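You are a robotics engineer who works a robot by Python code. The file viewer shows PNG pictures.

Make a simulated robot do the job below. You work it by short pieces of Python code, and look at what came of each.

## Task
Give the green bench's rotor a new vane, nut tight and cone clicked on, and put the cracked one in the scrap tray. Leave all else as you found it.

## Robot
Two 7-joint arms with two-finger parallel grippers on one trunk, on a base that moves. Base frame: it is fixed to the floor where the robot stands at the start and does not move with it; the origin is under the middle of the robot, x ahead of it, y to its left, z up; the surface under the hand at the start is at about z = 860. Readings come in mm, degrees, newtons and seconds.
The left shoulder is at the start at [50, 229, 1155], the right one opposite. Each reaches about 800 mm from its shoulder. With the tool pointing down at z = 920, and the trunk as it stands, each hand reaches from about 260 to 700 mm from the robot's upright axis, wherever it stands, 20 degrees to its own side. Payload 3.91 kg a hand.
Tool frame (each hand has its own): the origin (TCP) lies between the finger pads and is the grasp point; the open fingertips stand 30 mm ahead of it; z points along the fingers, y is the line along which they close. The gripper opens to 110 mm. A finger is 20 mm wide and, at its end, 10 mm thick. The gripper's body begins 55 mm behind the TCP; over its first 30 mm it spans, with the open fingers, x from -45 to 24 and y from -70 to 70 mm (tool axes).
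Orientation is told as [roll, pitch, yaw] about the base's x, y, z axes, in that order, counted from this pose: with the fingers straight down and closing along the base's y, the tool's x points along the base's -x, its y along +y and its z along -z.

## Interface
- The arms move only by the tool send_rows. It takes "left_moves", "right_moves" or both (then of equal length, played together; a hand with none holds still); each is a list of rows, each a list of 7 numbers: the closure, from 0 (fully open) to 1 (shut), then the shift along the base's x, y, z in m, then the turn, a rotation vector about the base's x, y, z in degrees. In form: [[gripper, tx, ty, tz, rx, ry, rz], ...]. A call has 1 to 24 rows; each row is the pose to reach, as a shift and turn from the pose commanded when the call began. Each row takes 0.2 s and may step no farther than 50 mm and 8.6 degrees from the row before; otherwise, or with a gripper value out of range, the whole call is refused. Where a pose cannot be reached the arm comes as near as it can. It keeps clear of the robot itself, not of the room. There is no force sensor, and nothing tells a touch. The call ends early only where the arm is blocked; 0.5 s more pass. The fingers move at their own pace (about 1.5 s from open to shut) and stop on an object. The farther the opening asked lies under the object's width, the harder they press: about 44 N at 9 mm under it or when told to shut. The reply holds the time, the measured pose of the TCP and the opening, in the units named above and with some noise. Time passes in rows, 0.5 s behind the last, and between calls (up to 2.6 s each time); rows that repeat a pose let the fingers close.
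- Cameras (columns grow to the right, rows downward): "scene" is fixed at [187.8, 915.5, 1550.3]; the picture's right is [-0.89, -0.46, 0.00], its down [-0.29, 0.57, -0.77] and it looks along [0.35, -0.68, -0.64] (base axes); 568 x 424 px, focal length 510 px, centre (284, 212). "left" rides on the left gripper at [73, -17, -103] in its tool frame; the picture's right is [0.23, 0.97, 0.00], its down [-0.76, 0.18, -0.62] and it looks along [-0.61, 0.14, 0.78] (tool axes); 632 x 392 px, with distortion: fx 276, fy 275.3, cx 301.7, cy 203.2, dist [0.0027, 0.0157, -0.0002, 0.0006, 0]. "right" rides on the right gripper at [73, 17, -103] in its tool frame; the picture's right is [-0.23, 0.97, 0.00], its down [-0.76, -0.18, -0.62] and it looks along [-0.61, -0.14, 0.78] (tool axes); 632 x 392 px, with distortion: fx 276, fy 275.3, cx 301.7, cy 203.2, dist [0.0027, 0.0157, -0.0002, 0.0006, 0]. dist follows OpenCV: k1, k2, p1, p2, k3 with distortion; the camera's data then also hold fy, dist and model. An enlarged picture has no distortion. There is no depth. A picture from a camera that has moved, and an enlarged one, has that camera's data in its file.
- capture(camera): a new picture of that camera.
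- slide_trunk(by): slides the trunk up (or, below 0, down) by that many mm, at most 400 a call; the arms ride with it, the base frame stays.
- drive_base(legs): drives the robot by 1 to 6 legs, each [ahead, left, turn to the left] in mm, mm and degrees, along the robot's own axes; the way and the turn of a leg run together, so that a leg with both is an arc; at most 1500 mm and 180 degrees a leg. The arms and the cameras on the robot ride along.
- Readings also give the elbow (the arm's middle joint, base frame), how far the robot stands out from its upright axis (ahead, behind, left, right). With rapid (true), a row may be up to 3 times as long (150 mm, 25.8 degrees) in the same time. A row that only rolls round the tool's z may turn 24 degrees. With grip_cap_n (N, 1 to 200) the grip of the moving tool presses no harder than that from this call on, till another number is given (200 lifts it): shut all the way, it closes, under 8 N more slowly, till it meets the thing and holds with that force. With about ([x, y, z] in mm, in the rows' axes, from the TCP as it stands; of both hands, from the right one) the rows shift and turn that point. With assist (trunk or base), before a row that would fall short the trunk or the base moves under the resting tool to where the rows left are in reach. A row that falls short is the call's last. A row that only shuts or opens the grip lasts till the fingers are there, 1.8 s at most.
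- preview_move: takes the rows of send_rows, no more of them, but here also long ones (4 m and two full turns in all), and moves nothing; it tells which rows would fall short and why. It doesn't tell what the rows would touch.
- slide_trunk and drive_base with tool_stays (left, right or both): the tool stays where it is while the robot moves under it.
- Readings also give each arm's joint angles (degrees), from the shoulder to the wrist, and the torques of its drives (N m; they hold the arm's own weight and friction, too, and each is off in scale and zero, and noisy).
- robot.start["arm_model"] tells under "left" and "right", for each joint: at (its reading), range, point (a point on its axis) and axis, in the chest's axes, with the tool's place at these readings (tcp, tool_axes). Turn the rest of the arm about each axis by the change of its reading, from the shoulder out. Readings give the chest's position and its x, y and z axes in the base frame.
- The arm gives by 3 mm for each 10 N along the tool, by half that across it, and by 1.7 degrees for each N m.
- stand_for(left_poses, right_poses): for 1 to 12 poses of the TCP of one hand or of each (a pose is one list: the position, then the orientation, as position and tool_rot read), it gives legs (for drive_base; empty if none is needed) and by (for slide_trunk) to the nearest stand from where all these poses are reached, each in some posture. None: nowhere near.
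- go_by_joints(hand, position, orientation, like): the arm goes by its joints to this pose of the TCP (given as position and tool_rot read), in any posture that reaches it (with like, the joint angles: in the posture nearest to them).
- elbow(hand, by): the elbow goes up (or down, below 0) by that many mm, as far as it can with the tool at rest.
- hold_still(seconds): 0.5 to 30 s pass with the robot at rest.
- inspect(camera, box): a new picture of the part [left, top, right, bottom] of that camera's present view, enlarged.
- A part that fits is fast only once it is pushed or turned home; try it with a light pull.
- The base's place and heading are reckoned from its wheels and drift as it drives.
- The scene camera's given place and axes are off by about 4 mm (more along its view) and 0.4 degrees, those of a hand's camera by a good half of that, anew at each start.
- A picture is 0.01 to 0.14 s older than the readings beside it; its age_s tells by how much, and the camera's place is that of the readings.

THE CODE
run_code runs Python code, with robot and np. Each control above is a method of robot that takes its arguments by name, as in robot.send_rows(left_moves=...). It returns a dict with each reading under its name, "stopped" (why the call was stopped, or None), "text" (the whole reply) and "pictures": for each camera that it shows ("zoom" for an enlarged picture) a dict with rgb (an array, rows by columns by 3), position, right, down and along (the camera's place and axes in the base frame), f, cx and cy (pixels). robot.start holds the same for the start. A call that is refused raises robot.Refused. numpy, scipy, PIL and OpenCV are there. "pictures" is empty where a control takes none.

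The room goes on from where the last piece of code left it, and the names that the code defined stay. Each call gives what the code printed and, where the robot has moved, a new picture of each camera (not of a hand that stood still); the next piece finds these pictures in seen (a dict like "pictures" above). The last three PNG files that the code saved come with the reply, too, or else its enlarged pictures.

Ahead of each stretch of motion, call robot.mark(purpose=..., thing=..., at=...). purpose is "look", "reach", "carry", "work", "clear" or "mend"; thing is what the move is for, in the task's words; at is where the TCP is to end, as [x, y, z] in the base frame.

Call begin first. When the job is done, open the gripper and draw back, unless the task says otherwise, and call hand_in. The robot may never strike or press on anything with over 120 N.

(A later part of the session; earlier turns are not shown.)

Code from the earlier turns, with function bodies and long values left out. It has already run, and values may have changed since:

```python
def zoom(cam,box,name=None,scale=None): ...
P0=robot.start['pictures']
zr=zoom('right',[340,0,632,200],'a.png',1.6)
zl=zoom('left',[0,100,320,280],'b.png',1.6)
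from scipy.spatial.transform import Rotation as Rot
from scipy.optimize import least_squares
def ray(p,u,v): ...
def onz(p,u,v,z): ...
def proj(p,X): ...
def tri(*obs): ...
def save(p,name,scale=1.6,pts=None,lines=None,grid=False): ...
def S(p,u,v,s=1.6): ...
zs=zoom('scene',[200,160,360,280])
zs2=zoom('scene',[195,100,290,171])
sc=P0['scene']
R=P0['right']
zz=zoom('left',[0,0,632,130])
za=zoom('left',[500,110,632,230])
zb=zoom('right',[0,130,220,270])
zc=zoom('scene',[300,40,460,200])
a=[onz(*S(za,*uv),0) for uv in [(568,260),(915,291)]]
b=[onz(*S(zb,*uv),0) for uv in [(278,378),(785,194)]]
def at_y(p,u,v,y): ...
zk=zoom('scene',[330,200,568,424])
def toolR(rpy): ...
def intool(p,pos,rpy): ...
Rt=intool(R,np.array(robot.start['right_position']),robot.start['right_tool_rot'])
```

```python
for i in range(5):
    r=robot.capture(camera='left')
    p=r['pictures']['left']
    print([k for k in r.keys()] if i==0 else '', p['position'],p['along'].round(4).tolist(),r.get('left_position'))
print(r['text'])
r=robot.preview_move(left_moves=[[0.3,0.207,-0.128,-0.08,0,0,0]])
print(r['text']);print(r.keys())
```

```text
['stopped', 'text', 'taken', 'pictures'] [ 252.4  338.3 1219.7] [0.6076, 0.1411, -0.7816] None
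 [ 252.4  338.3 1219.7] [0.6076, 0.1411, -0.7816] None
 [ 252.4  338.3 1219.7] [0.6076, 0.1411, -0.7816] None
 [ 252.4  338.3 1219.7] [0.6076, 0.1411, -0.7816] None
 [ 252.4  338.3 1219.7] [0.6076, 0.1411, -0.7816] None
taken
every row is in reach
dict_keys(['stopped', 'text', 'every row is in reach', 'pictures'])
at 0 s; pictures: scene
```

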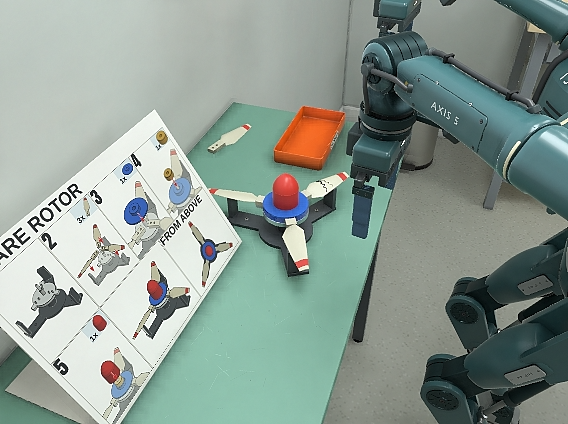

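```python
from scipy.ndimage import map_coordinates, gaussian_filter
def circ(c,r,z,a0=0,a1=360,n=90):
    t=np.radians(np.linspace(a0,a1,n));return np.stack([c[0]+r*np.cos(t),c[1]+r*np.sin(t),np.full(n,z)],1)
def circ_res(obs,c,r,z):
    out=[]
    for p,u,v in obs:
        X=onz(p,u,v,z);out.append(np.hypot(X[0]-c[0],X[1]-c[1])-r)
    return out
rim_s=[S(zs,*uv,1.8) for uv in [(404,268),(692,268),(548,364),(450,340),(650,336),(440,216),(660,216)]]
rim_r=[S(zr,*uv) for uv in [(482,385),(510,313),(560,268),(640,240),(700,257),(721,305),(583,455)]]
rim_l=[S(zl,*uv) for uv in [(545,306),(600,325),(640,365),(652,405),(635,442)]]
for nm,o in (('s',rim_s),('r',rim_r),('l',rim_l)):
    for z in (928,934):
        f=least_squares(lambda x:circ_res(o,x[:2],x[2],z),[532,228,42]);print(nm,z,f.x,np.abs(f.fun).max().round(2))
f=least_squares(lambda x:circ_res(rim_s+rim_r+rim_l,x[:2],x[2],x[3]),[532,228,42,930]);print(f.x,f.fun)
c=f.x[:2]
seam=[S(zs,*uv,1.8) for uv in [(548,227),(500,217),(600,215),(470,195),(626,195)]]
base=[S(zs,*uv,1.8) for uv in [(548,319),(500,309),(600,306),(470,284),(626,284)]]
cs=least_squares(lambda x:circ_res(rim_s,x[:2],x[2],932),[532,228,42]).x
for o in (seam,base): print(least_squares(lambda x:circ_res(o,cs[:2],x[0],x[1]),[24,950]).x)
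save(zs,'a.png',1.8,lines=[circ(cs,cs[2],932),circ(cs,24,932),circ(cs,24,968)],pts=[[cs[0],cs[1],z] for z in (990,1000,1010)])
```

```text
s 928 [536.71 227.34  43.89] 0.57
s 934 [533.34 233.97  43.47] 0.56
r 928 [530.17 232.19  45.54] 1.17
r 934 [526.96 228.48  44.76] 1.15
l 928 [536.54 224.52  44.79] 0.82
l 934 [530.7  226.86  43.87] 0.8
[532.   229.25  44.15 931.27] [ 3.14 -3.72 -0.1   2.19 -3.1   1.46 -2.85 -1.11  3.03  4.34  4.68  3.91  2.61 -1.93 -1.62 -1.89 -3.78 -3.68 -1.58]
[ 24.95 968.6 ]
[ 25.02 933.85]
at 0 s; pictures: a.png
```

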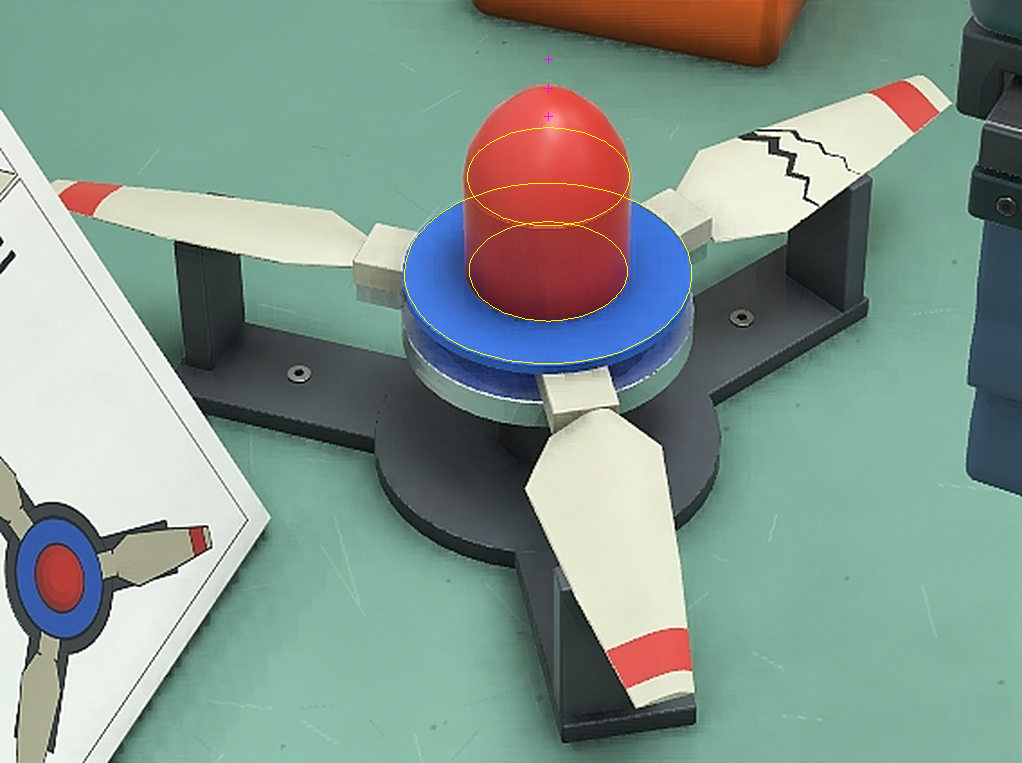

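```python
from scipy.spatial.transform import Slerp
CAM_T={'left':np.array([73.,-17,-103]),'right':np.array([73.,17,-103])}
def _orth(M):
    U,_,V=np.linalg.svd(M);return U@V
CAM_R={'left':_orth(np.array([[0.2261,0.9741,0],[-0.7616,0.1768,-0.6236],[-0.6074,0.141,0.7818]]).T),
       'right':_orth(np.array([[-0.2261,0.9741,0],[-0.7616,-0.1768,-0.6236],[-0.6074,-0.141,0.7818]]).T)}
def camR(p): return _orth(np.stack([p['right'],p['down'],p['along']],1))
def tool_from_pic(p,h):
    Rm=camR(p)@CAM_R[h].T;return np.array(p['position'])-Rm@CAM_T[h],Rm
def rpy_of(Rm): return Rot.from_matrix(Rm@np.diag([-1,1,-1.])).as_euler('xyz',degrees=True)
def tool_now(h):
    p=robot.capture(camera=h)['pictures'][h];return tool_from_pic(p,h)
CMD={}
for h in('left','right'):
    t,Rm=tool_from_pic(P0[h],h);print(h,t,rpy_of(Rm));CMD[h]=dict(p=t.copy(),R=toolR([0,0,0]),g=0.0)
LOG=[]
def gopen(mm): return float(np.clip(1-mm/110.,0,1))
def path_rows(h,wps,v=40,w=7.5,minrows=1,ease=True,blend=0):
    """wps: list of (pos,rpy or None,g or None). One flowing path through them."""
    c=CMD[h];Ps=[c['p']];Rs=[c['R']];Gs=[c['g']]
    for p,o,g in wps:
        Ps.append(Ps[-1] if p is None else np.array(p,float));Rs.append(Rs[-1] if o is None else (o if np.ndim(o)==2 else toolR(o)));Gs.append(Gs[-1] if g is None else g)
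    seg=[max(np.linalg.norm(Ps[i+1]-Ps[i])/v,np.degrees(Rot.from_matrix(Rs[i+1]@Rs[i].T).magnitude())/w,1e-3) for i in range(len(Ps)-1)]
    T=np.r_[0,np.cumsum(seg)];tot=T[-1]
    sl=Slerp(T,Rot.from_matrix(np.array(Rs)))
    if ease and tot>1.5:
        n=max(int(np.ceil(tot+1.2)),minrows);wt=np.ones(n);wt[0]=0.5;wt[-1]=0.35
        if n>3: wt[-2]=0.8
        while (wt/wt.sum()*tot).max()>1.0+1e-9:
            n+=1;wt=np.ones(n);wt[0]=0.5;wt[-1]=0.35;wt[-2]=0.8
    else:
        n=max(int(np.ceil(tot)),minrows);wt=np.ones(n)
    s=np.minimum(np.cumsum(wt)/wt.sum()*tot,tot)
    Pa=np.array(Ps);out=[]
    for si in s:
        out.append((np.array([np.interp(si,T,Pa[:,k]) for k in range(3)]),sl(si).as_matrix(),float(np.interp(si,T,Gs))))
    return out
def to_rows(h,poses):
    c=CMD[h]
    return [[float(g)]+((p-c['p'])/1000).tolist()+np.degrees(Rot.from_matrix(Rm@c['R'].T).as_rotvec()).tolist() for p,Rm,g in poses]
def show(r,hs=('left','right')):
    for h in hs:
        s=f"{h}: read {np.array(r[h+'_position'])} {np.array(r[h+'_tool_rot'])} open {r[h+'_opening']} cmd {CMD[h]['p']} {rpy_of(CMD[h]['R'])}"
        if h in r['pictures']:
            t,Rm=tool_from_pic(r['pictures'][h],h);s+=f"\n   cam-tcp {t} {rpy_of(Rm)} err {t-CMD[h]['p']}"
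        print(s);print('   q',r[h+'_joint angles'],'tau',r[h+'_joint torques'])
    print('   t',r['time_s'],'stopped',r['stopped'],'chest',r['chest position'])
def send(left=None,right=None,quiet=False,**kw):
    seqs={k:v for k,v in(('left',left),('right',right)) if v}
    n=max(len(v) for v in seqs.values())
    for k in seqs: seqs[k]=list(seqs[k])+[seqs[k][-1]]*(n-len(seqs[k]))
    for i in range(0,n,24):
        a={k+'_moves':to_rows(k,v[i:i+24]) for k,v in seqs.items()}
        r=robot.send_rows(**a,**kw)
        for k,v in seqs.items():
            p,Rm,g=v[i:i+24][-1];CMD[k]=dict(p=p.copy(),R=Rm.copy(),g=g)
        LOG.append({k:v for k,v in r.items()})
        if r['stopped']: print('STOPPED',r['text']);break
    if not quiet: show(r,tuple(seqs))
    return r
def preview(h,poses):
    step=max(1,int(np.ceil(len(poses)/24)));ps=poses[step-1::step]
    if ps[-1] is not poses[-1]: ps=ps[:23]+[poses[-1]]
    return robot.preview_move(**{h+'_moves':to_rows(h,ps)})['text']
ps=path_rows('left',[([500,250,1075],None,gopen(84)),([532,229,1040],None,gopen(80))])
print(len(ps),preview('left',ps))
robot.mark(purpose='reach',thing='cone',at=[532,229,970])
r=send(left=ps)
print(r['text'])
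```

```text
left [ 325.43  355.31 1116.72] [-0.02 -0.02  0.04]
right [ 416.49   -0.82 1173.51] [-0.06  0.01 -0.  ]
8 every row is in reach
left: read [ 532.5  227.8 1040.6] [-0.1  0.1  0. ] open 79.4 cmd [ 532.  229. 1040.] [0. 0. 0.]
   q [-57.0, 147.1, 50.5, 81.4, 121.0, -76.6, 35.0] tau [14.38, 2.35, 4.48, -1.7, 0.02, -0.06, 0.01]
   t 2.0 stopped None chest [-0.4, -1.0, 1154.9]
time_s: 2.0
left_position: [532.5, 227.8, 1040.6]
left_tool_rot: [-0.1, 0.1, 0.0]
left_opening: 79.4
left_joint angles: [-57.0, 147.1, 50.5, 81.4, 121.0, -76.6, 35.0]
left_joint torques: [14.38, 2.35, 4.48, -1.7, 0.02, -0.06, 0.01]
left_elbow: [282.0, 385.5, 1288.4]
right_position: [415.5, 1.5, 1174.5]
right_tool_rot: [-0.1, 0.0, 0.0]
right_opening: 109.7
right_joint angles: [108.4, 11.1, -74.7, 83.8, -73.0, 109.9, -101.8]
right_joint torques: [10.32, 0.8, 8.42, -1.4, 0.04, -0.07, 0.07]
right_elbow: [341.6, -268.5, 1254.2]
left joints allow a turn about the tool's z of: [210.0, -130.0]
trunk travel left (down, up): [-375.0, 128.0]
robot x, y, heading: [-0.4, 1.2, -0.0]
stands out: [580.0, 295.0, 459.0, 334.0]
chest position: [-0.4, -1.0, 1154.9]
chest axes: [[1.0, 0.0, -0.0001], [0.0, 1.0, 0.0], [0.0001, 0.0, 1.0]]
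at 2 s; pictures: scene, left
```

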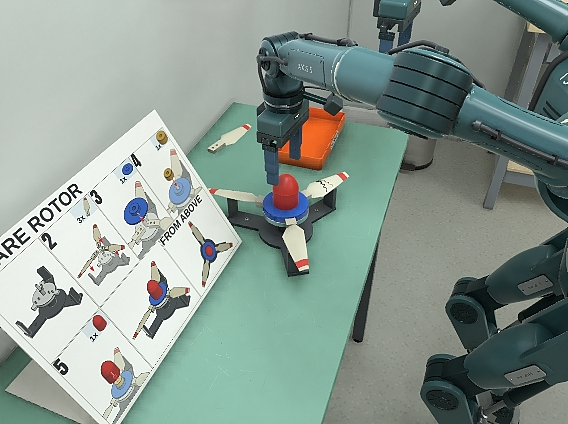

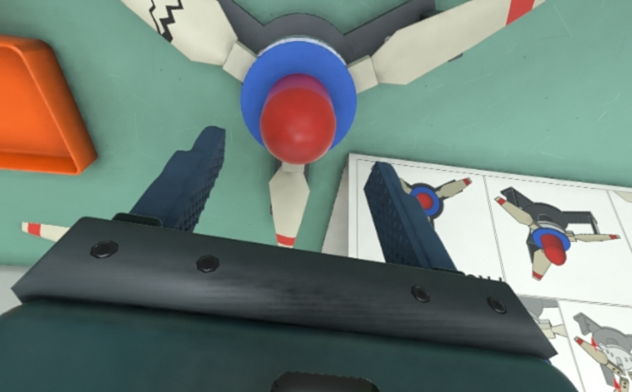

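```python
def show(r,hs=('left','right')):
    for h in hs:
        t,Rm=tool_now(h)
        print(f"{h}: read {np.array(r[h+'_position'])} {np.array(r[h+'_tool_rot'])} open {r[h+'_opening']} cmd {CMD[h]['p']} {rpy_of(CMD[h]['R'])}\n   cam-tcp {t} {rpy_of(Rm)} err {t-CMD[h]['p']}")
        print('   q',r[h+'_joint angles'],'tau',r[h+'_joint torques'])
    print('   t',r['time_s'],'stopped',r['stopped'],'chest',r['chest position'],[l for l in r['text'].split('\n') if 'allow' in l or 'short' in l])
show(r,('left',))
l1=zoom('left',[180,10,420,200]);save(l1,'a.png',1.6)
s1=zoom('scene',[220,130,340,250]);save(s1,'b.png',1.8)
```

```text
left: read [ 532.5  227.8 1040.6] [-0.1  0.1  0. ] open 79.4 cmd [ 532.  229. 1040.] [0. 0. 0.]
   cam-tcp [ 532.36  228.6  1041.47] [-0.09  0.24  0.05] err [ 0.36 -0.4   1.47]
   q [-57.0, 147.1, 50.5, 81.4, 121.0, -76.6, 35.0] tau [14.38, 2.35, 4.48, -1.7, 0.02, -0.06, 0.01]
   t 2.0 stopped None chest [-0.4, -1.0, 1154.9] ["left joints allow a turn about the tool's z of: [210.0, -130.0]"]
at 2 s; pictures: a.png, b.png
```

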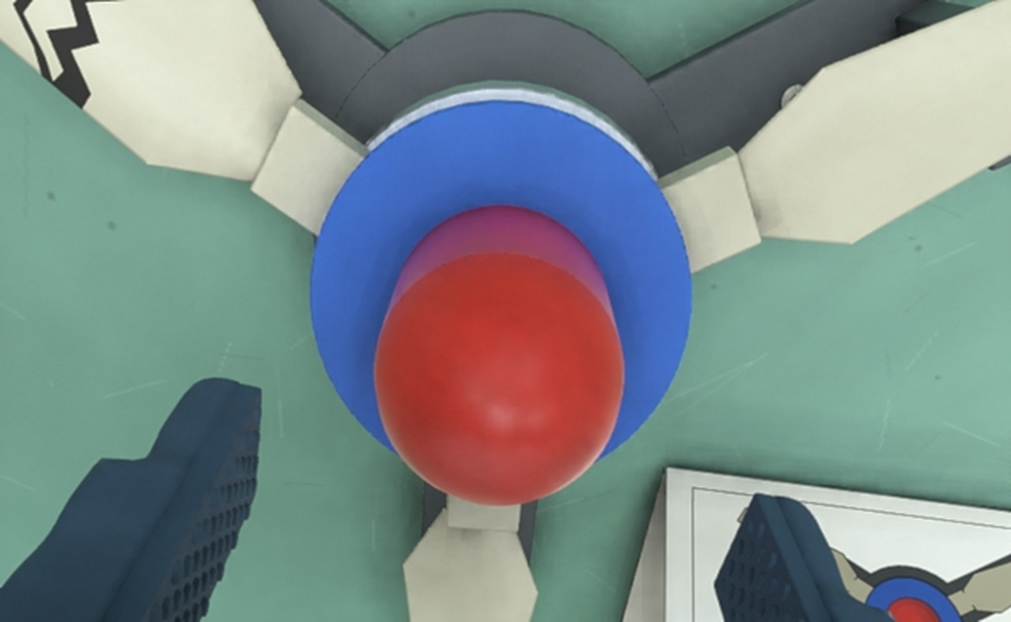

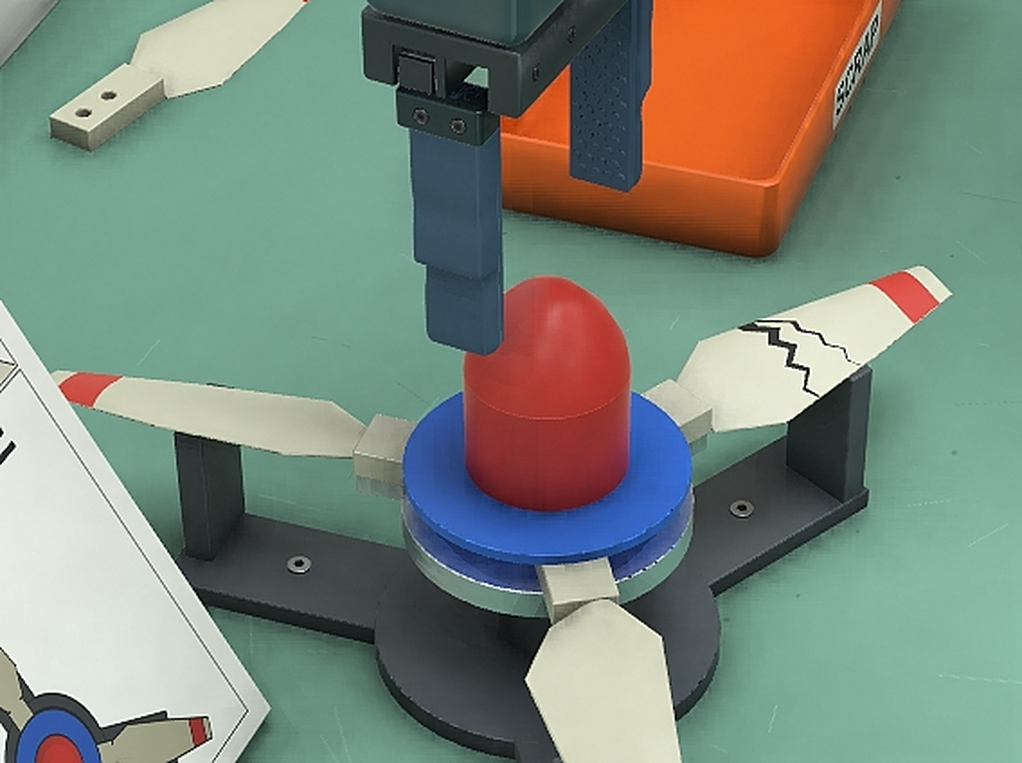

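```python
def edge_pts(p,curve,k=6,sig=0.8,minmag=6,chan=None):
    q=np.atleast_2d(proj(p,curve));t=np.gradient(q,axis=0);t/=np.linalg.norm(t,axis=1,keepdims=True)+1e-9
    nrm=np.stack([t[:,1],-t[:,0]],1);s=np.arange(-k,k+.01,.25)
    im=p['rgb'].astype(float)
    if chan is not None: im=(im@np.array(chan,float))[...,None]
    im=gaussian_filter(im,(sig,sig,0));H,W=im.shape[:2];out=[]
    for qi,ni,ti in zip(q,nrm,t):
        if not(k<qi[0]<W-k-1 and k<qi[1]<H-k-1): continue
        pr=0
        for o in(-1,0,1):
            xy=qi+s[:,None]*ni+o*ti
            pr=pr+np.stack([map_coordinates(im[...,c],[xy[:,1],xy[:,0]],order=1) for c in range(im.shape[2])],1)/3
        g=np.linalg.norm(np.gradient(pr,.25,axis=0),axis=1);i=int(g.argmax())
        if g[i]<minmag or i<2 or i>len(s)-3: continue
        a,b=max(0,i-5),min(len(s),i+6);w=np.clip(g[a:b]-.5*g[i],0,None)
        out.append(qi+(w@s[a:b]/w.sum())*ni)
    return np.array(out).reshape(-1,2)
def fit_circle(p,c,r,z,arcs=((0,360),),fixr=False,ks=(10,5,3),n=60,chan=None,minmag=6):
    x=np.array([c[0],c[1],r,z],float)
    for k in ks:
        E=np.vstack([edge_pts(p,circ(x[:2],x[2],x[3],a,b,n),k,chan=chan,minmag=minmag) for a,b in arcs])
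        obs=[(p,u,v) for u,v in E]
        if fixr:
            f=least_squares(lambda y:circ_res(obs,y[:2],x[2],y[2]),x[[0,1,3]],loss='soft_l1',f_scale=.15);x[[0,1,3]]=f.x
        else:
            f=least_squares(lambda y:circ_res(obs,y[:2],y[2],x[3]),x[:3],loss='soft_l1',f_scale=.15);x[:3]=f.x
    return x,E,float(np.median(np.abs(f.fun)))
rim=[S(l1,*uv) for uv in [(311,285),(692,290),(500,100),(370,155),(655,180),(385,447),(600,460)]]
f=least_squares(lambda x:circ_res(rim,x[:2],x[2],931),[532,228,42]);print(f.x,f.fun)
x,E_l1,e=fit_circle(l1,f.x[:2],f.x[2],931,arcs=((50,310),));print(x,e)
seam=[S(l1,*uv) for uv in [(500,251),(440,265),(560,266),(400,293),(600,295)]]
print(least_squares(lambda x:circ_res(seam,x[:2],25,x[2]),[532,228,968]).x)
t,Rm=tool_now('left')
lt=intool(l1,t,rpy_of(Rm))
for uv in [(261,389),(755,494),(716,585)]: print(uv,onz(*S(lt,*uv),30))
tips=[t+Rm@np.array([sx*10,sy*yy,30]) for sx in(-1,1) for sy in(-1,1) for yy in(39.9,49.9)]
save(l1,'a.png',1.6,pts=tips,lines=[circ(x,x[2],931)])
save(s1,'b.png',1.8,pts=tips,lines=[circ(x,x[2],931)])
```

```text
[532.92 226.19  44.71] [-0.12 -0.15  0.28 -0.21  0.05  0.18 -0.03]
[532.72 225.93  44.68 931.  ] 0.0746611515249711
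[528.15 225.28 983.67]
(261, 389) [  7.96 -41.61  30.  ]
(755, 494) [ 7.91 39.84 30.  ]
(716, 585) [-11.14  40.26  30.  ]
at 2 s; pictures: a.png, b.png
```

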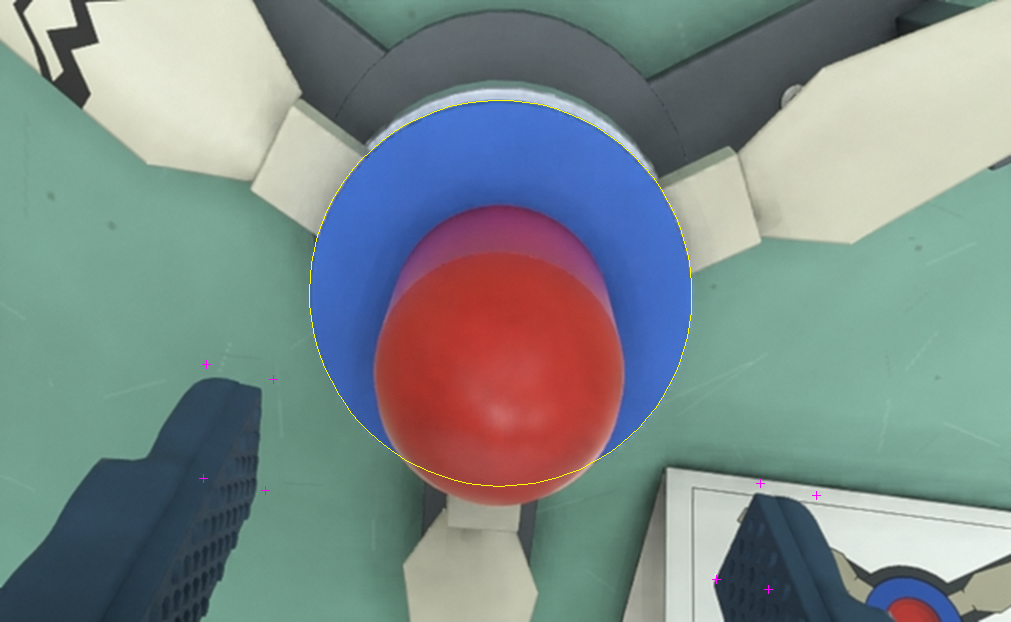

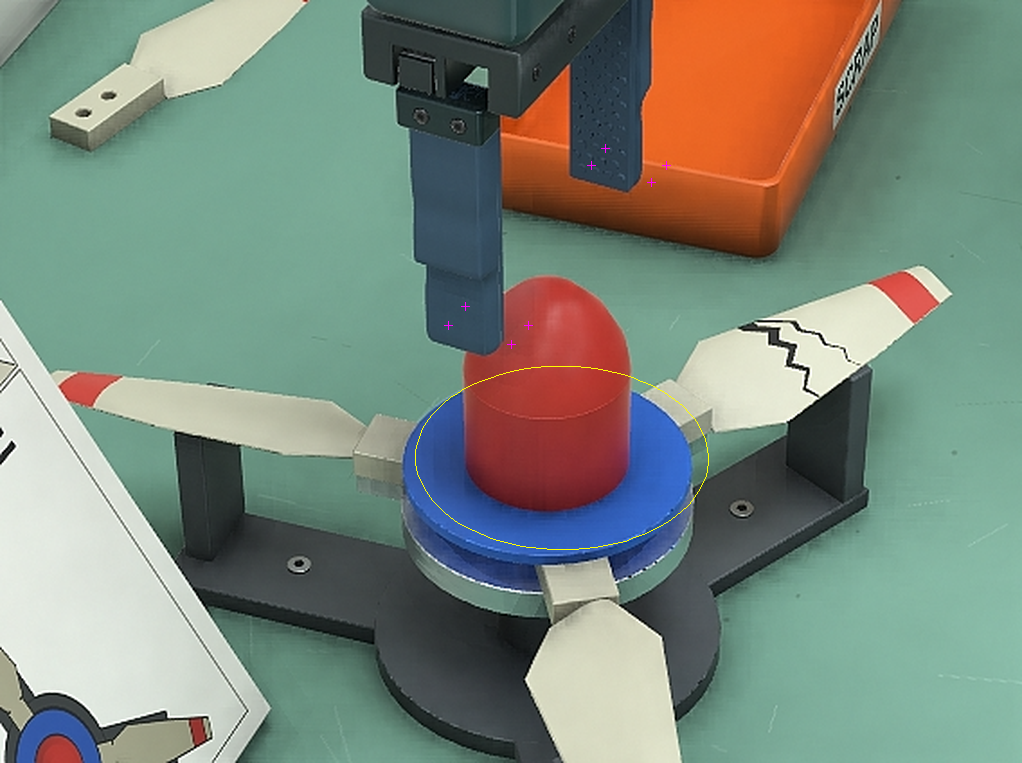

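```python
ps=path_rows('left',[([530.8,227.0,1015],None,gopen(72)),([530.8,227.0,970],None,gopen(64))],v=25)
print(preview('left',ps))
ps.append((ps[-1][0],ps[-1][1],gopen(38)))
r=send(left=ps)
l2=zoom('left',[160,40,450,260]);save(l2,'a.png',1.6)
s2=zoom('scene',[220,130,340,250]);save(s2,'b.png',1.8)
```

```text
every row is in reach
left: read [531.2 226.7 969.7] [ 0.   0.2 -0.1] open 48.7 cmd [530.8 227.  970. ] [0. 0. 0.]
   cam-tcp [530.97 226.63 970.8 ] [ 0.08  0.26 -0.09] err [ 0.17 -0.37  0.8 ]
   q [-64.1, 147.0, 49.2, 83.4, 116.3, -68.9, 37.3] tau [14.24, 1.17, 4.92, -1.68, 0.01, -0.22, -0.03]
   t 4.0 stopped None chest [-0.9, -0.3, 1156.0] ["left joints allow a turn about the tool's z of: [210.0, -130.0]"]
at 4 s; pictures: scene, left, a.png, b.png
```

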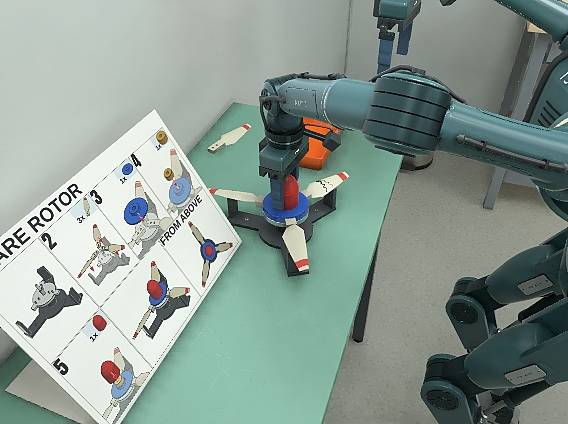

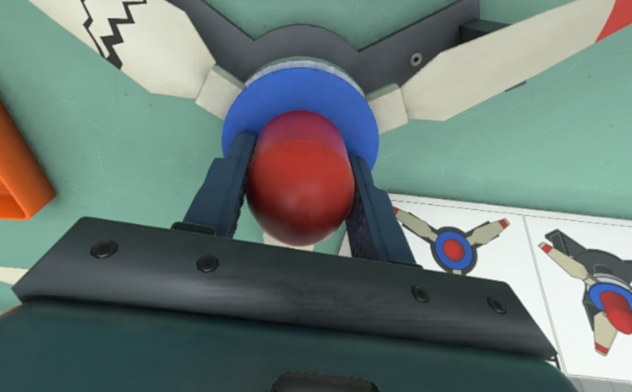

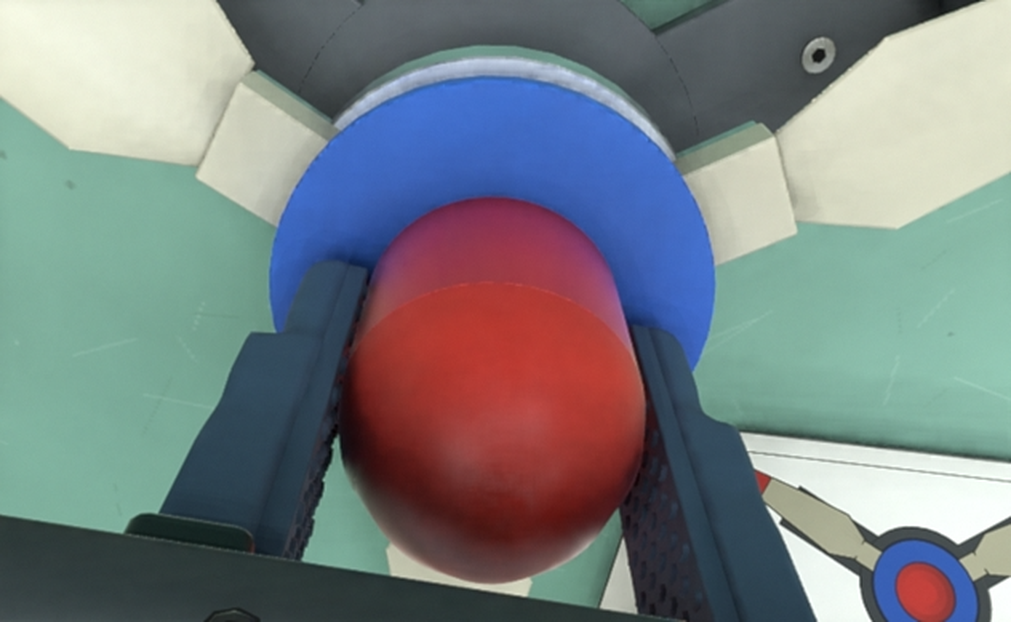

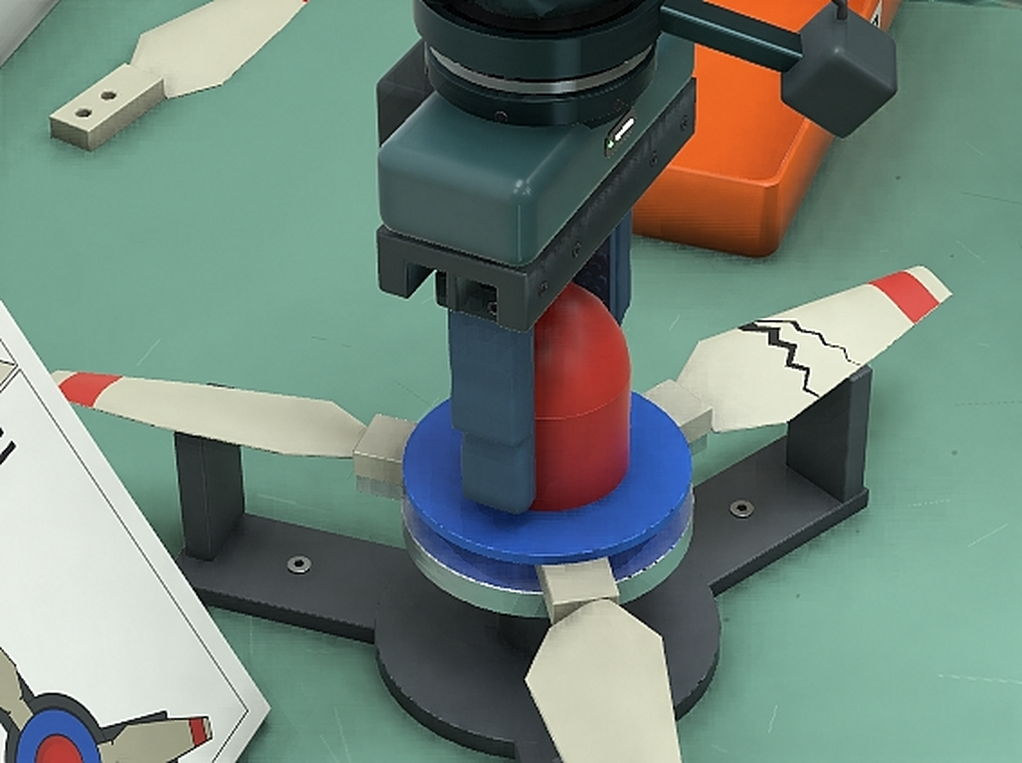

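```python
ref_cone6=zoom('scene',[240,165,334,235])
cone_grasp=tool_now('left')
robot.mark(purpose='work',thing='cone',at=[530.8,227,1030])
ps=path_rows('left',[([530.8,227,988],None,None)],v=4,ease=False)
CM=CMD['left'].copy()
ps+= [(np.array([530.8,227,z]),ps[-1][1],ps[-1][2]) for z in (996,1008,1022,1030)]
r=send(left=ps)
l3=zoom('left',[160,40,450,260]);save(l3,'a.png',1.6)
s3=zoom('scene',[220,130,340,250]);save(s3,'b.png',1.8)
```

```text
left: read [ 529.8  227.4 1030.7] [ 0.   0.3 -0.1] open 48.7 cmd [ 530.8  227.  1030. ] [0. 0. 0.]
   cam-tcp [ 529.48  226.79 1031.21] [-0.12  0.36 -0.07] err [-1.32 -0.21  1.21]
   q [-58.2, 146.8, 51.0, 82.3, 119.8, -75.8, 35.9] tau [14.4, 1.96, 5.07, -2.16, 0.07, -0.19, 0.01]
   t 6.2 stopped None chest [-0.9, -0.3, 1156.0] ["left joints allow a turn about the tool's z of: [210.0, -130.0]"]
at 6 s; pictures: scene, left, a.png, b.png
```

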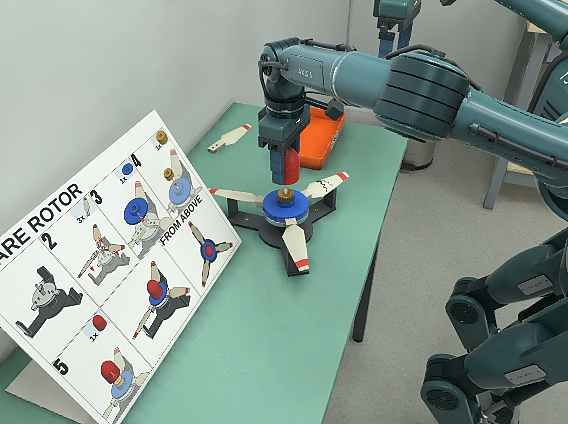

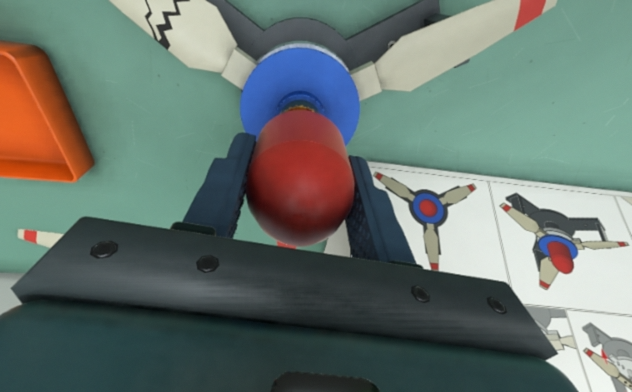

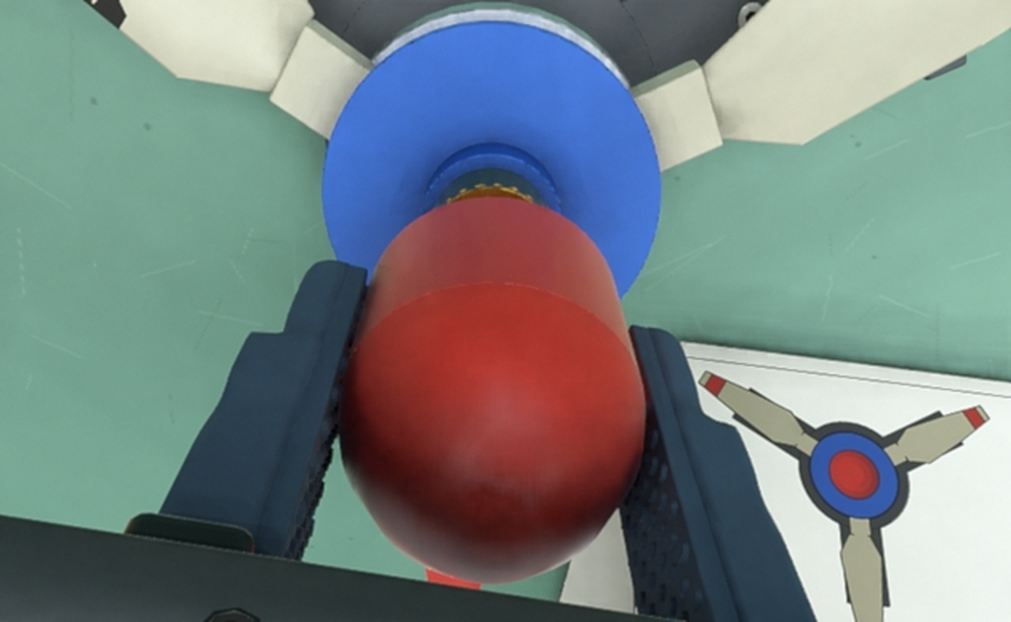

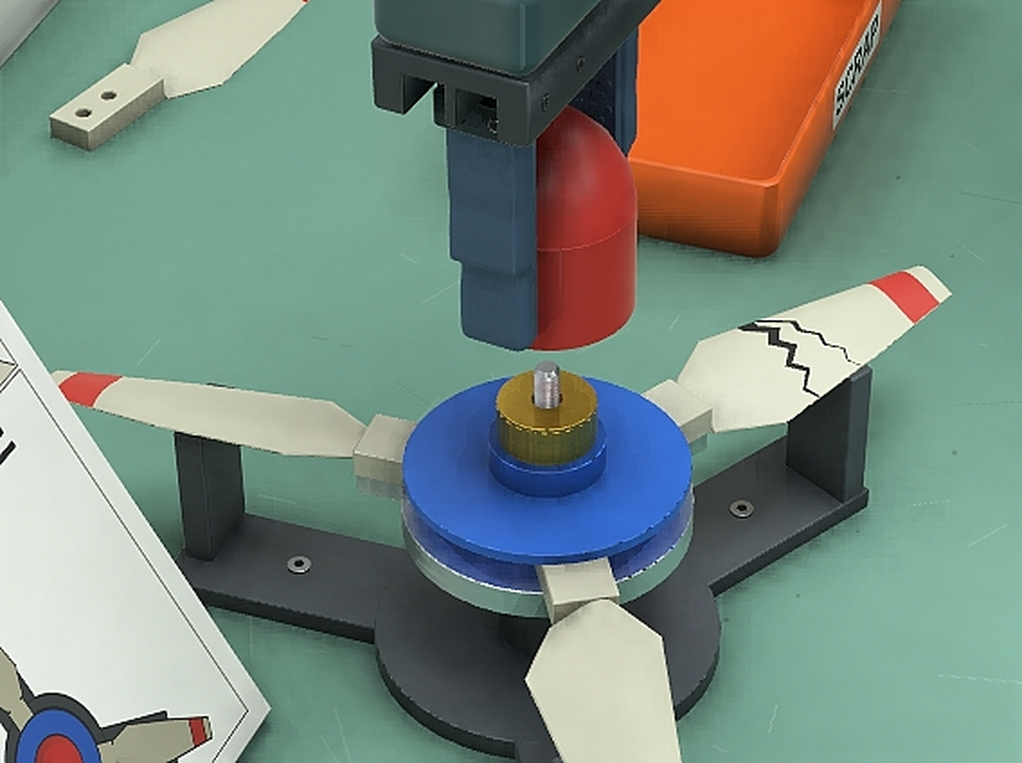

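```python
ref_nut6=zoom('scene',[240,165,334,235]);save(ref_nut6,'a.png',1.8)
def rel(stand,p,yaw):
    x,y,h=stand;Rz=Rot.from_euler('z',-h,degrees=True)
    return Rz.apply(np.array(p,float)-[x,y,0]),[0,0,yaw-h]
for stand in [(155,190,20),(160,160,18),(165,130,15)]:
    print(stand)
    for nm,p,yaw in [('nut',(531,227,975),0),('old',(515,190,945),67),('tray',(620,-100,930),75),('new',(824,40,891),83)]:
        q,o=rel(stand,p,yaw)
        print('  R',nm,q,preview('right',path_rows('right',[(q+[0,0,80],o,None),(q,o,None)])))
    for yaw in (0,-30):
        q,o=rel(stand,(531,227,965),yaw)
        print('  L',q,preview('left',path_rows('left',[([260,400,1030],None,None),(q+[0,0,80],o,None),(q,o,None)])))
    Rz=Rot.from_euler('z',stand[2],degrees=True)
    for pk in ([260,400],[220,420]):
        print('  park px',pk,[proj(sc,Rz.apply(pk+[z])+[stand[0],stand[1],0]).round() for z in (970,1260)])
```

```text
(155, 190, 20)
  R nut [365.98 -93.83 975.  ] every row is in reach
  R old [ 338.29 -123.13  945.  ] every row is in reach
  R tray [ 337.77 -431.55  930.  ] right hand would fall short: row 11, 12, 13, 14, 15, 16 (row 11: joint 6, 7 at its end (1 is at the shoulder); short by 40.0 mm and 5.0 degrees; another posture of the arm reaches the last pose; with assist the robot looks for a place from which the rows are in reach)
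  R new [ 577.35 -369.77  891.  ] right hand would fall short: row 8, 9, 10, 11, 12, 13, 14, 15 (row 8: joint 7 at its end (1 is at the shoulder); short by 17.0 mm and 3.0 degrees; another posture of the arm reaches the last pose; with assist the robot looks for a place from which the rows are in reach)
  L [365.98 -93.83 965.  ] left hand would fall short: row 9, 10, 11, 12, 13 (row 9: joint 1, 2 at its end (1 is at the shoulder); short by 24.0 mm and 1.0 degrees; another posture of the arm reaches the last pose; with assist the robot looks for a place from which the rows are in reach)
  L [365.98 -93.83 965.  ] left hand would fall short: row 9, 10, 11, 12, 13 (row 9: joint 1, 2 at its end (1 is at the shoulder); short by 24.0 mm and 2.0 degrees; another posture of the arm reaches the last pose; with assist the robot looks for a place from which the rows are in reach)
  park px [260, 400] [array([330., 454.]), array([352., 279.])]
  park px [220, 420] [array([366., 477.]), array([407., 305.])]
(160, 160, 18)
  R nut [373.55 -50.92 975.  ] every row is in reach
  R old [346.9  -81.17 945.  ] every row is in reach
  R tray [ 357.14 -389.42  930.  ] right hand would fall short: row 9, 10, 11, 12, 13, 14 (row 9: joint 7 at its end (1 is at the shoulder); short by 9.0 mm and 1.0 degrees; another posture of the arm reaches the last pose; with assist the robot looks for a place from which the rows are in reach)
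  R new [ 594.42 -319.31  891.  ] right hand would fall short: row 8, 9, 10, 11, 12, 13, 14 (row 8: joint 7 at its end (1 is at the shoulder); short by 38.0 mm and 6.0 degrees; another posture of the arm reaches the last pose; with assist the robot looks for a place from which the rows are in reach)
  L [373.55 -50.92 965.  ] left hand would fall short: row 18, 19, 20, 21, 22, 23, 24 (row 18: joint 1, 2 at its end (1 is at the shoulder); short by 23.0 mm and 1.0 degrees; the last pose is in reach with the trunk moved by 50.0 mm; with assist the robot looks for a place from which the rows are in reach)
  L [373.55 -50.92 965.  ] left hand would fall short: row 18, 19, 20, 21, 22, 23, 24 (row 18: joint 1, 2 at its end (1 is at the shoulder); short by 23.0 mm and 2.0 degrees; the last pose is in reach with the trunk moved by 50.0 mm; with assist the robot looks for a place from which the rows are in reach)
  park px [260, 400] [array([325., 420.]), array([343., 243.])]
  park px [220, 420] [array([358., 442.]), array([393., 266.])]
(165, 130, 15)
  R nut [378.63  -1.03 975.  ] every row is in reach
  R old [353.6  -32.63 945.  ] every row is in reach
  R tray [ 379.97 -339.93  930.  ] right hand would fall short: row 9, 10, 11, 12, 13 (row 9: joint 6, 7 at its end (1 is at the shoulder); short by 28.0 mm and 5.0 degrees; another posture of the arm reaches the last pose; with assist the robot looks for a place from which the rows are in reach)
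  R new [ 613.25 -257.5   891.  ] right hand would fall short: row 7, 8, 9, 10, 11, 12, 13 (row 7: joint 7 at its end (1 is at the shoulder); short by 23.0 mm and 5.0 degrees; another posture of the arm reaches the last pose; with assist the robot looks for a place from which the rows are in reach)
  L [378.63  -1.03 965.  ] left hand would fall short: row 17, 18, 19, 20, 21, 22 (row 17: joint 1, 2 at its end (1 is at the shoulder); short by 6.0 mm and 0.0 degrees; the last pose is in reach with the trunk moved by 50.0 mm; with assist the robot looks for a place from which the rows are in reach)
  L [378.63  -1.03 965.  ] left hand would fall short: row 17, 18, 19, 20, 21, 22 (row 17: joint 1, 2 at its end (1 is at the shoulder); short by 6.0 mm and 1.0 degrees; another posture of the arm reaches the last pose; with assist the robot looks for a place from which the rows are in reach)
  park px [260, 400] [array([316., 385.]), array([329., 208.])]
  park px [220, 420] [array([346., 406.]), array([372., 229.])]
at 6 s; pictures: scene, a.png
```

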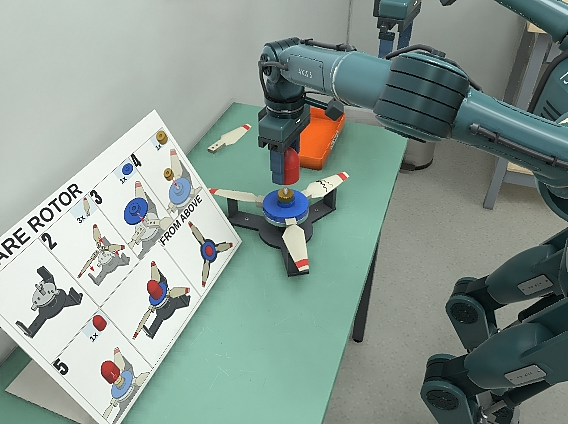

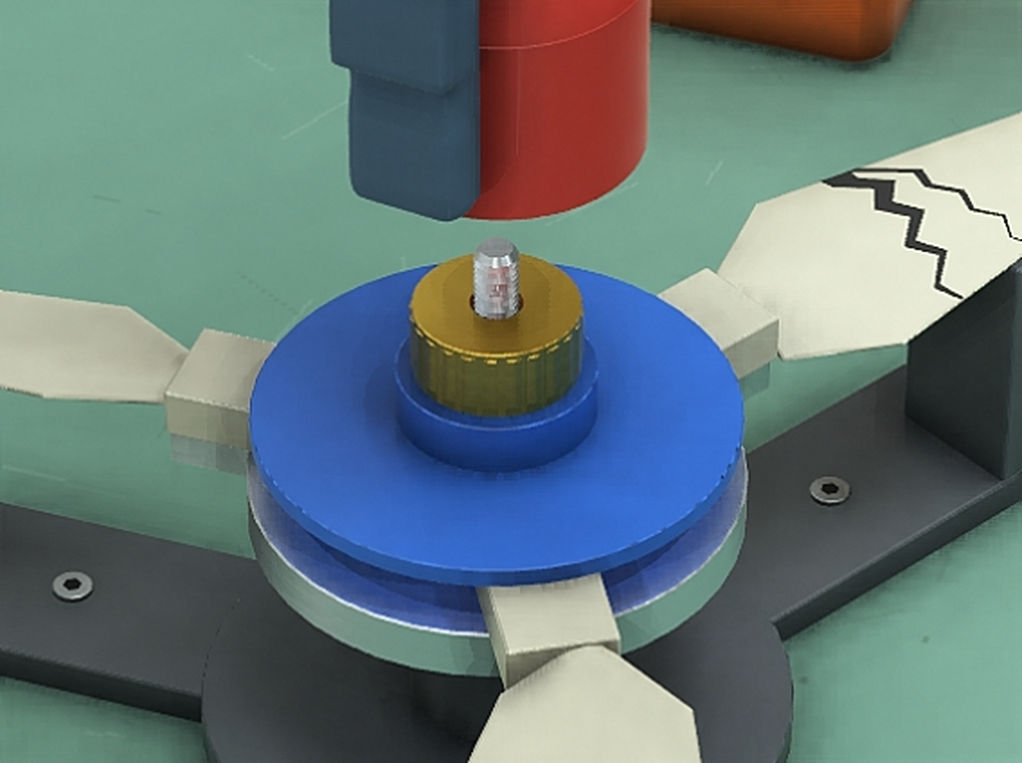

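```python
ps=path_rows('left',[([490,262,1045],None,None),([235,415,1020],None,None)],v=42)
print(preview('left',ps))
robot.mark(purpose='carry',thing='cone',at=[235,415,1020])
r=send(left=ps)
robot.mark(purpose='reach',thing='nut',at=[531,227,975])
r=robot.drive_base(legs=[[186,161,20]])
print(r['text'])
for h in('left','right'):
    t,Rm=tool_now(h);print(h,t,rpy_of(Rm))
```

```text
every row is in reach
left: read [ 234.3  415.3 1020.2] [-0.1  0.1 -0.1] open 48.7 cmd [ 235.  415. 1020.] [0. 0. 0.]
   cam-tcp [ 234.06  413.59 1020.88] [-0.13  0.14 -0.06] err [-0.94 -1.41  0.88]
   q [-44.6, 68.0, 67.4, 135.6, 93.6, -115.4, 27.6] tau [1.69, 7.56, 3.91, 0.61, -0.01, -0.22, 0.0]
   t 8.6 stopped None chest [0.0, -1.0, 1157.3] ["left joints allow a turn about the tool's z of: [200.0, -140.0]"]
time_s: 14.8
left_position: [237.8, 616.2, 1020.6]
left_tool_rot: [0.0, 0.2, 16.3]
left_opening: 48.7
left_joint angles: [-44.6, 68.0, 67.5, 135.5, 93.7, -115.6, 27.6]
left_joint torques: [2.06, 6.83, 4.26, 0.57, 0.01, -0.18, -0.04]
left_elbow: [-31.3, 651.3, 1079.5]
right_position: [528.9, 270.6, 1173.5]
right_tool_rot: [0.0, 0.0, 16.5]
right_opening: 109.7
right_joint angles: [108.2, 11.1, -74.8, 84.1, -73.1, 109.7, -101.7]
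right_joint torques: [10.51, 1.24, 8.07, -1.27, 0.02, -0.03, 0.1]
right_elbow: [534.5, -11.5, 1258.1]
trunk travel left (down, up): [-376.0, 127.0]
robot x, y, heading: [130.7, 152.1, 16.4]
stands out: [462.0, 295.0, 587.0, 334.0]
chest position: [130.3, 151.3, 1156.5]
chest axes: [[0.9591, 0.283, 0.0], [-0.283, 0.9591, 0.0], [0.0, 0.0, 1.0]]
stopped in leg 1: the robot was blocked (the scanner: something stands in the base's way); the commanded pose is now the measured one
left [ 236.26  615.66 1020.2 ] [-0.08  0.22 16.3 ]
right [ 528.97  268.83 1172.53] [ 0.03 -0.03 16.37]
at 15 s; pictures: scene, right, left
```

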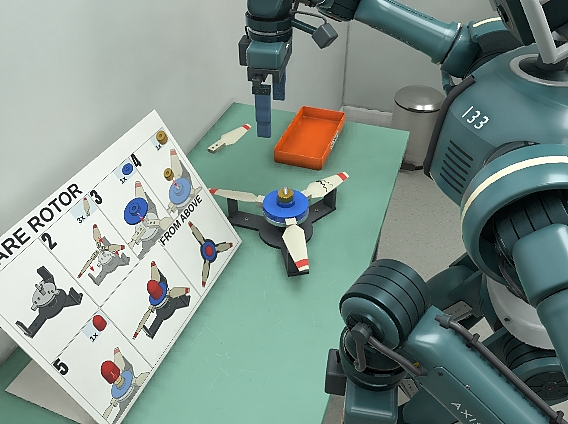

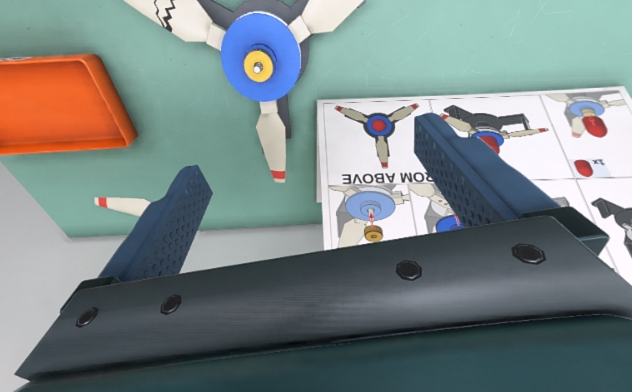

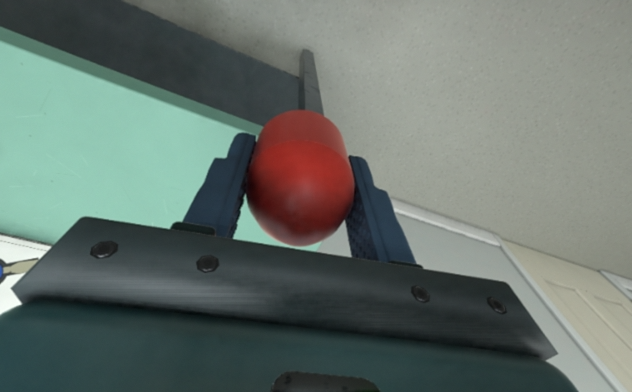

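```python
for h in('left','right'):
    t,Rm=tool_now(h);CMD[h]['p']=t.copy();CMD[h]['R']=Rm.copy()
print(CMD)
VR={}
def rzoom(name,center,half,cam='right',fname=None,scale=1.6):
    p=robot.capture(camera=cam)['pictures'][cam]
    u,v=proj(p,center);H,W=p['rgb'].shape[:2];hh=half*H/W
    u=np.clip(u,half,W-half);v=np.clip(v,hh,H-hh)
    z=zoom(cam,[int(round(u-half)),int(round(v-hh)),int(round(u+half)),int(round(v+hh))])
    if cam!='scene': z['tool']=tool_from_pic(p,cam)
    VR[name]=z
    if fname: save(z,fname,scale)
    return z
r1=rzoom('r1',[531,227,935],90,fname='a.png')
r1v=rzoom('r1v',[815,-20,865],70,fname='b.png')
for nm,q,o in [('nut',(531,227,975),[0,0,-120]),('old',(515,190,945),[0,0,-113]),('tray',(620,-100,930),[0,0,-100]),('new',(824,32,891),[0,0,-97])]:
    q=np.array(q,float)
    print('  R',nm,q,preview('right',path_rows('right',[([531,227,1040],[0,0,-110],None),(q+[0,0,80],o,None),(q,o,None)])))
print(preview('right',path_rows('right',[([531,227,1040],[0,0,-110],None),([531,227,975],[0,0,-255],None)])))
print(preview('left',path_rows('left',[([531,227,1040],[0,0,0],None),([531,227,965],[0,0,0],None)])))
```

```text
{'left': {'p': array([ 236.26,  615.66, 1020.2 ]), 'R': array([[-0.96, -0.28, -0.  ],
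       [-0.28,  0.96, -0.  ],
       [ 0.  , -0.  , -1.  ]]), 'g': 0.6545454545454545}, 'right': {'p': array([ 528.97,  268.83, 1172.53]), 'R': array([[-0.96, -0.28,  0.  ],
       [-0.28,  0.96,  0.  ],
       [-0.  ,  0.  , -1.  ]]), 'g': 0.0}}
  R nut [531. 227. 975.] every row is in reach
  R old [515. 190. 945.] every row is in reach
  R tray [ 620. -100.  930.] every row is in reach
  R new [824.  32. 891.] every row is in reach
right hand would fall short: row 13, 14, 15, 16, 17, 18, 19 (row 13: joint 7 at its end (1 is at the shoulder); short by 2.0 mm and 97.0 degrees; another posture of the arm reaches the last pose; with assist the robot looks for a place from which the rows are in reach)
left hand would fall short: row 10, 11, 12, 13, 14, 15, 16 (row 10: joint 1, 2 at its end (1 is at the shoulder); short by 17.0 mm and 1.0 degrees; the last pose is in reach with the trunk moved by 50.0 mm; with assist the robot looks for a place from which the rows are in reach)
at 15 s; pictures: scene, a.png, b.png
```

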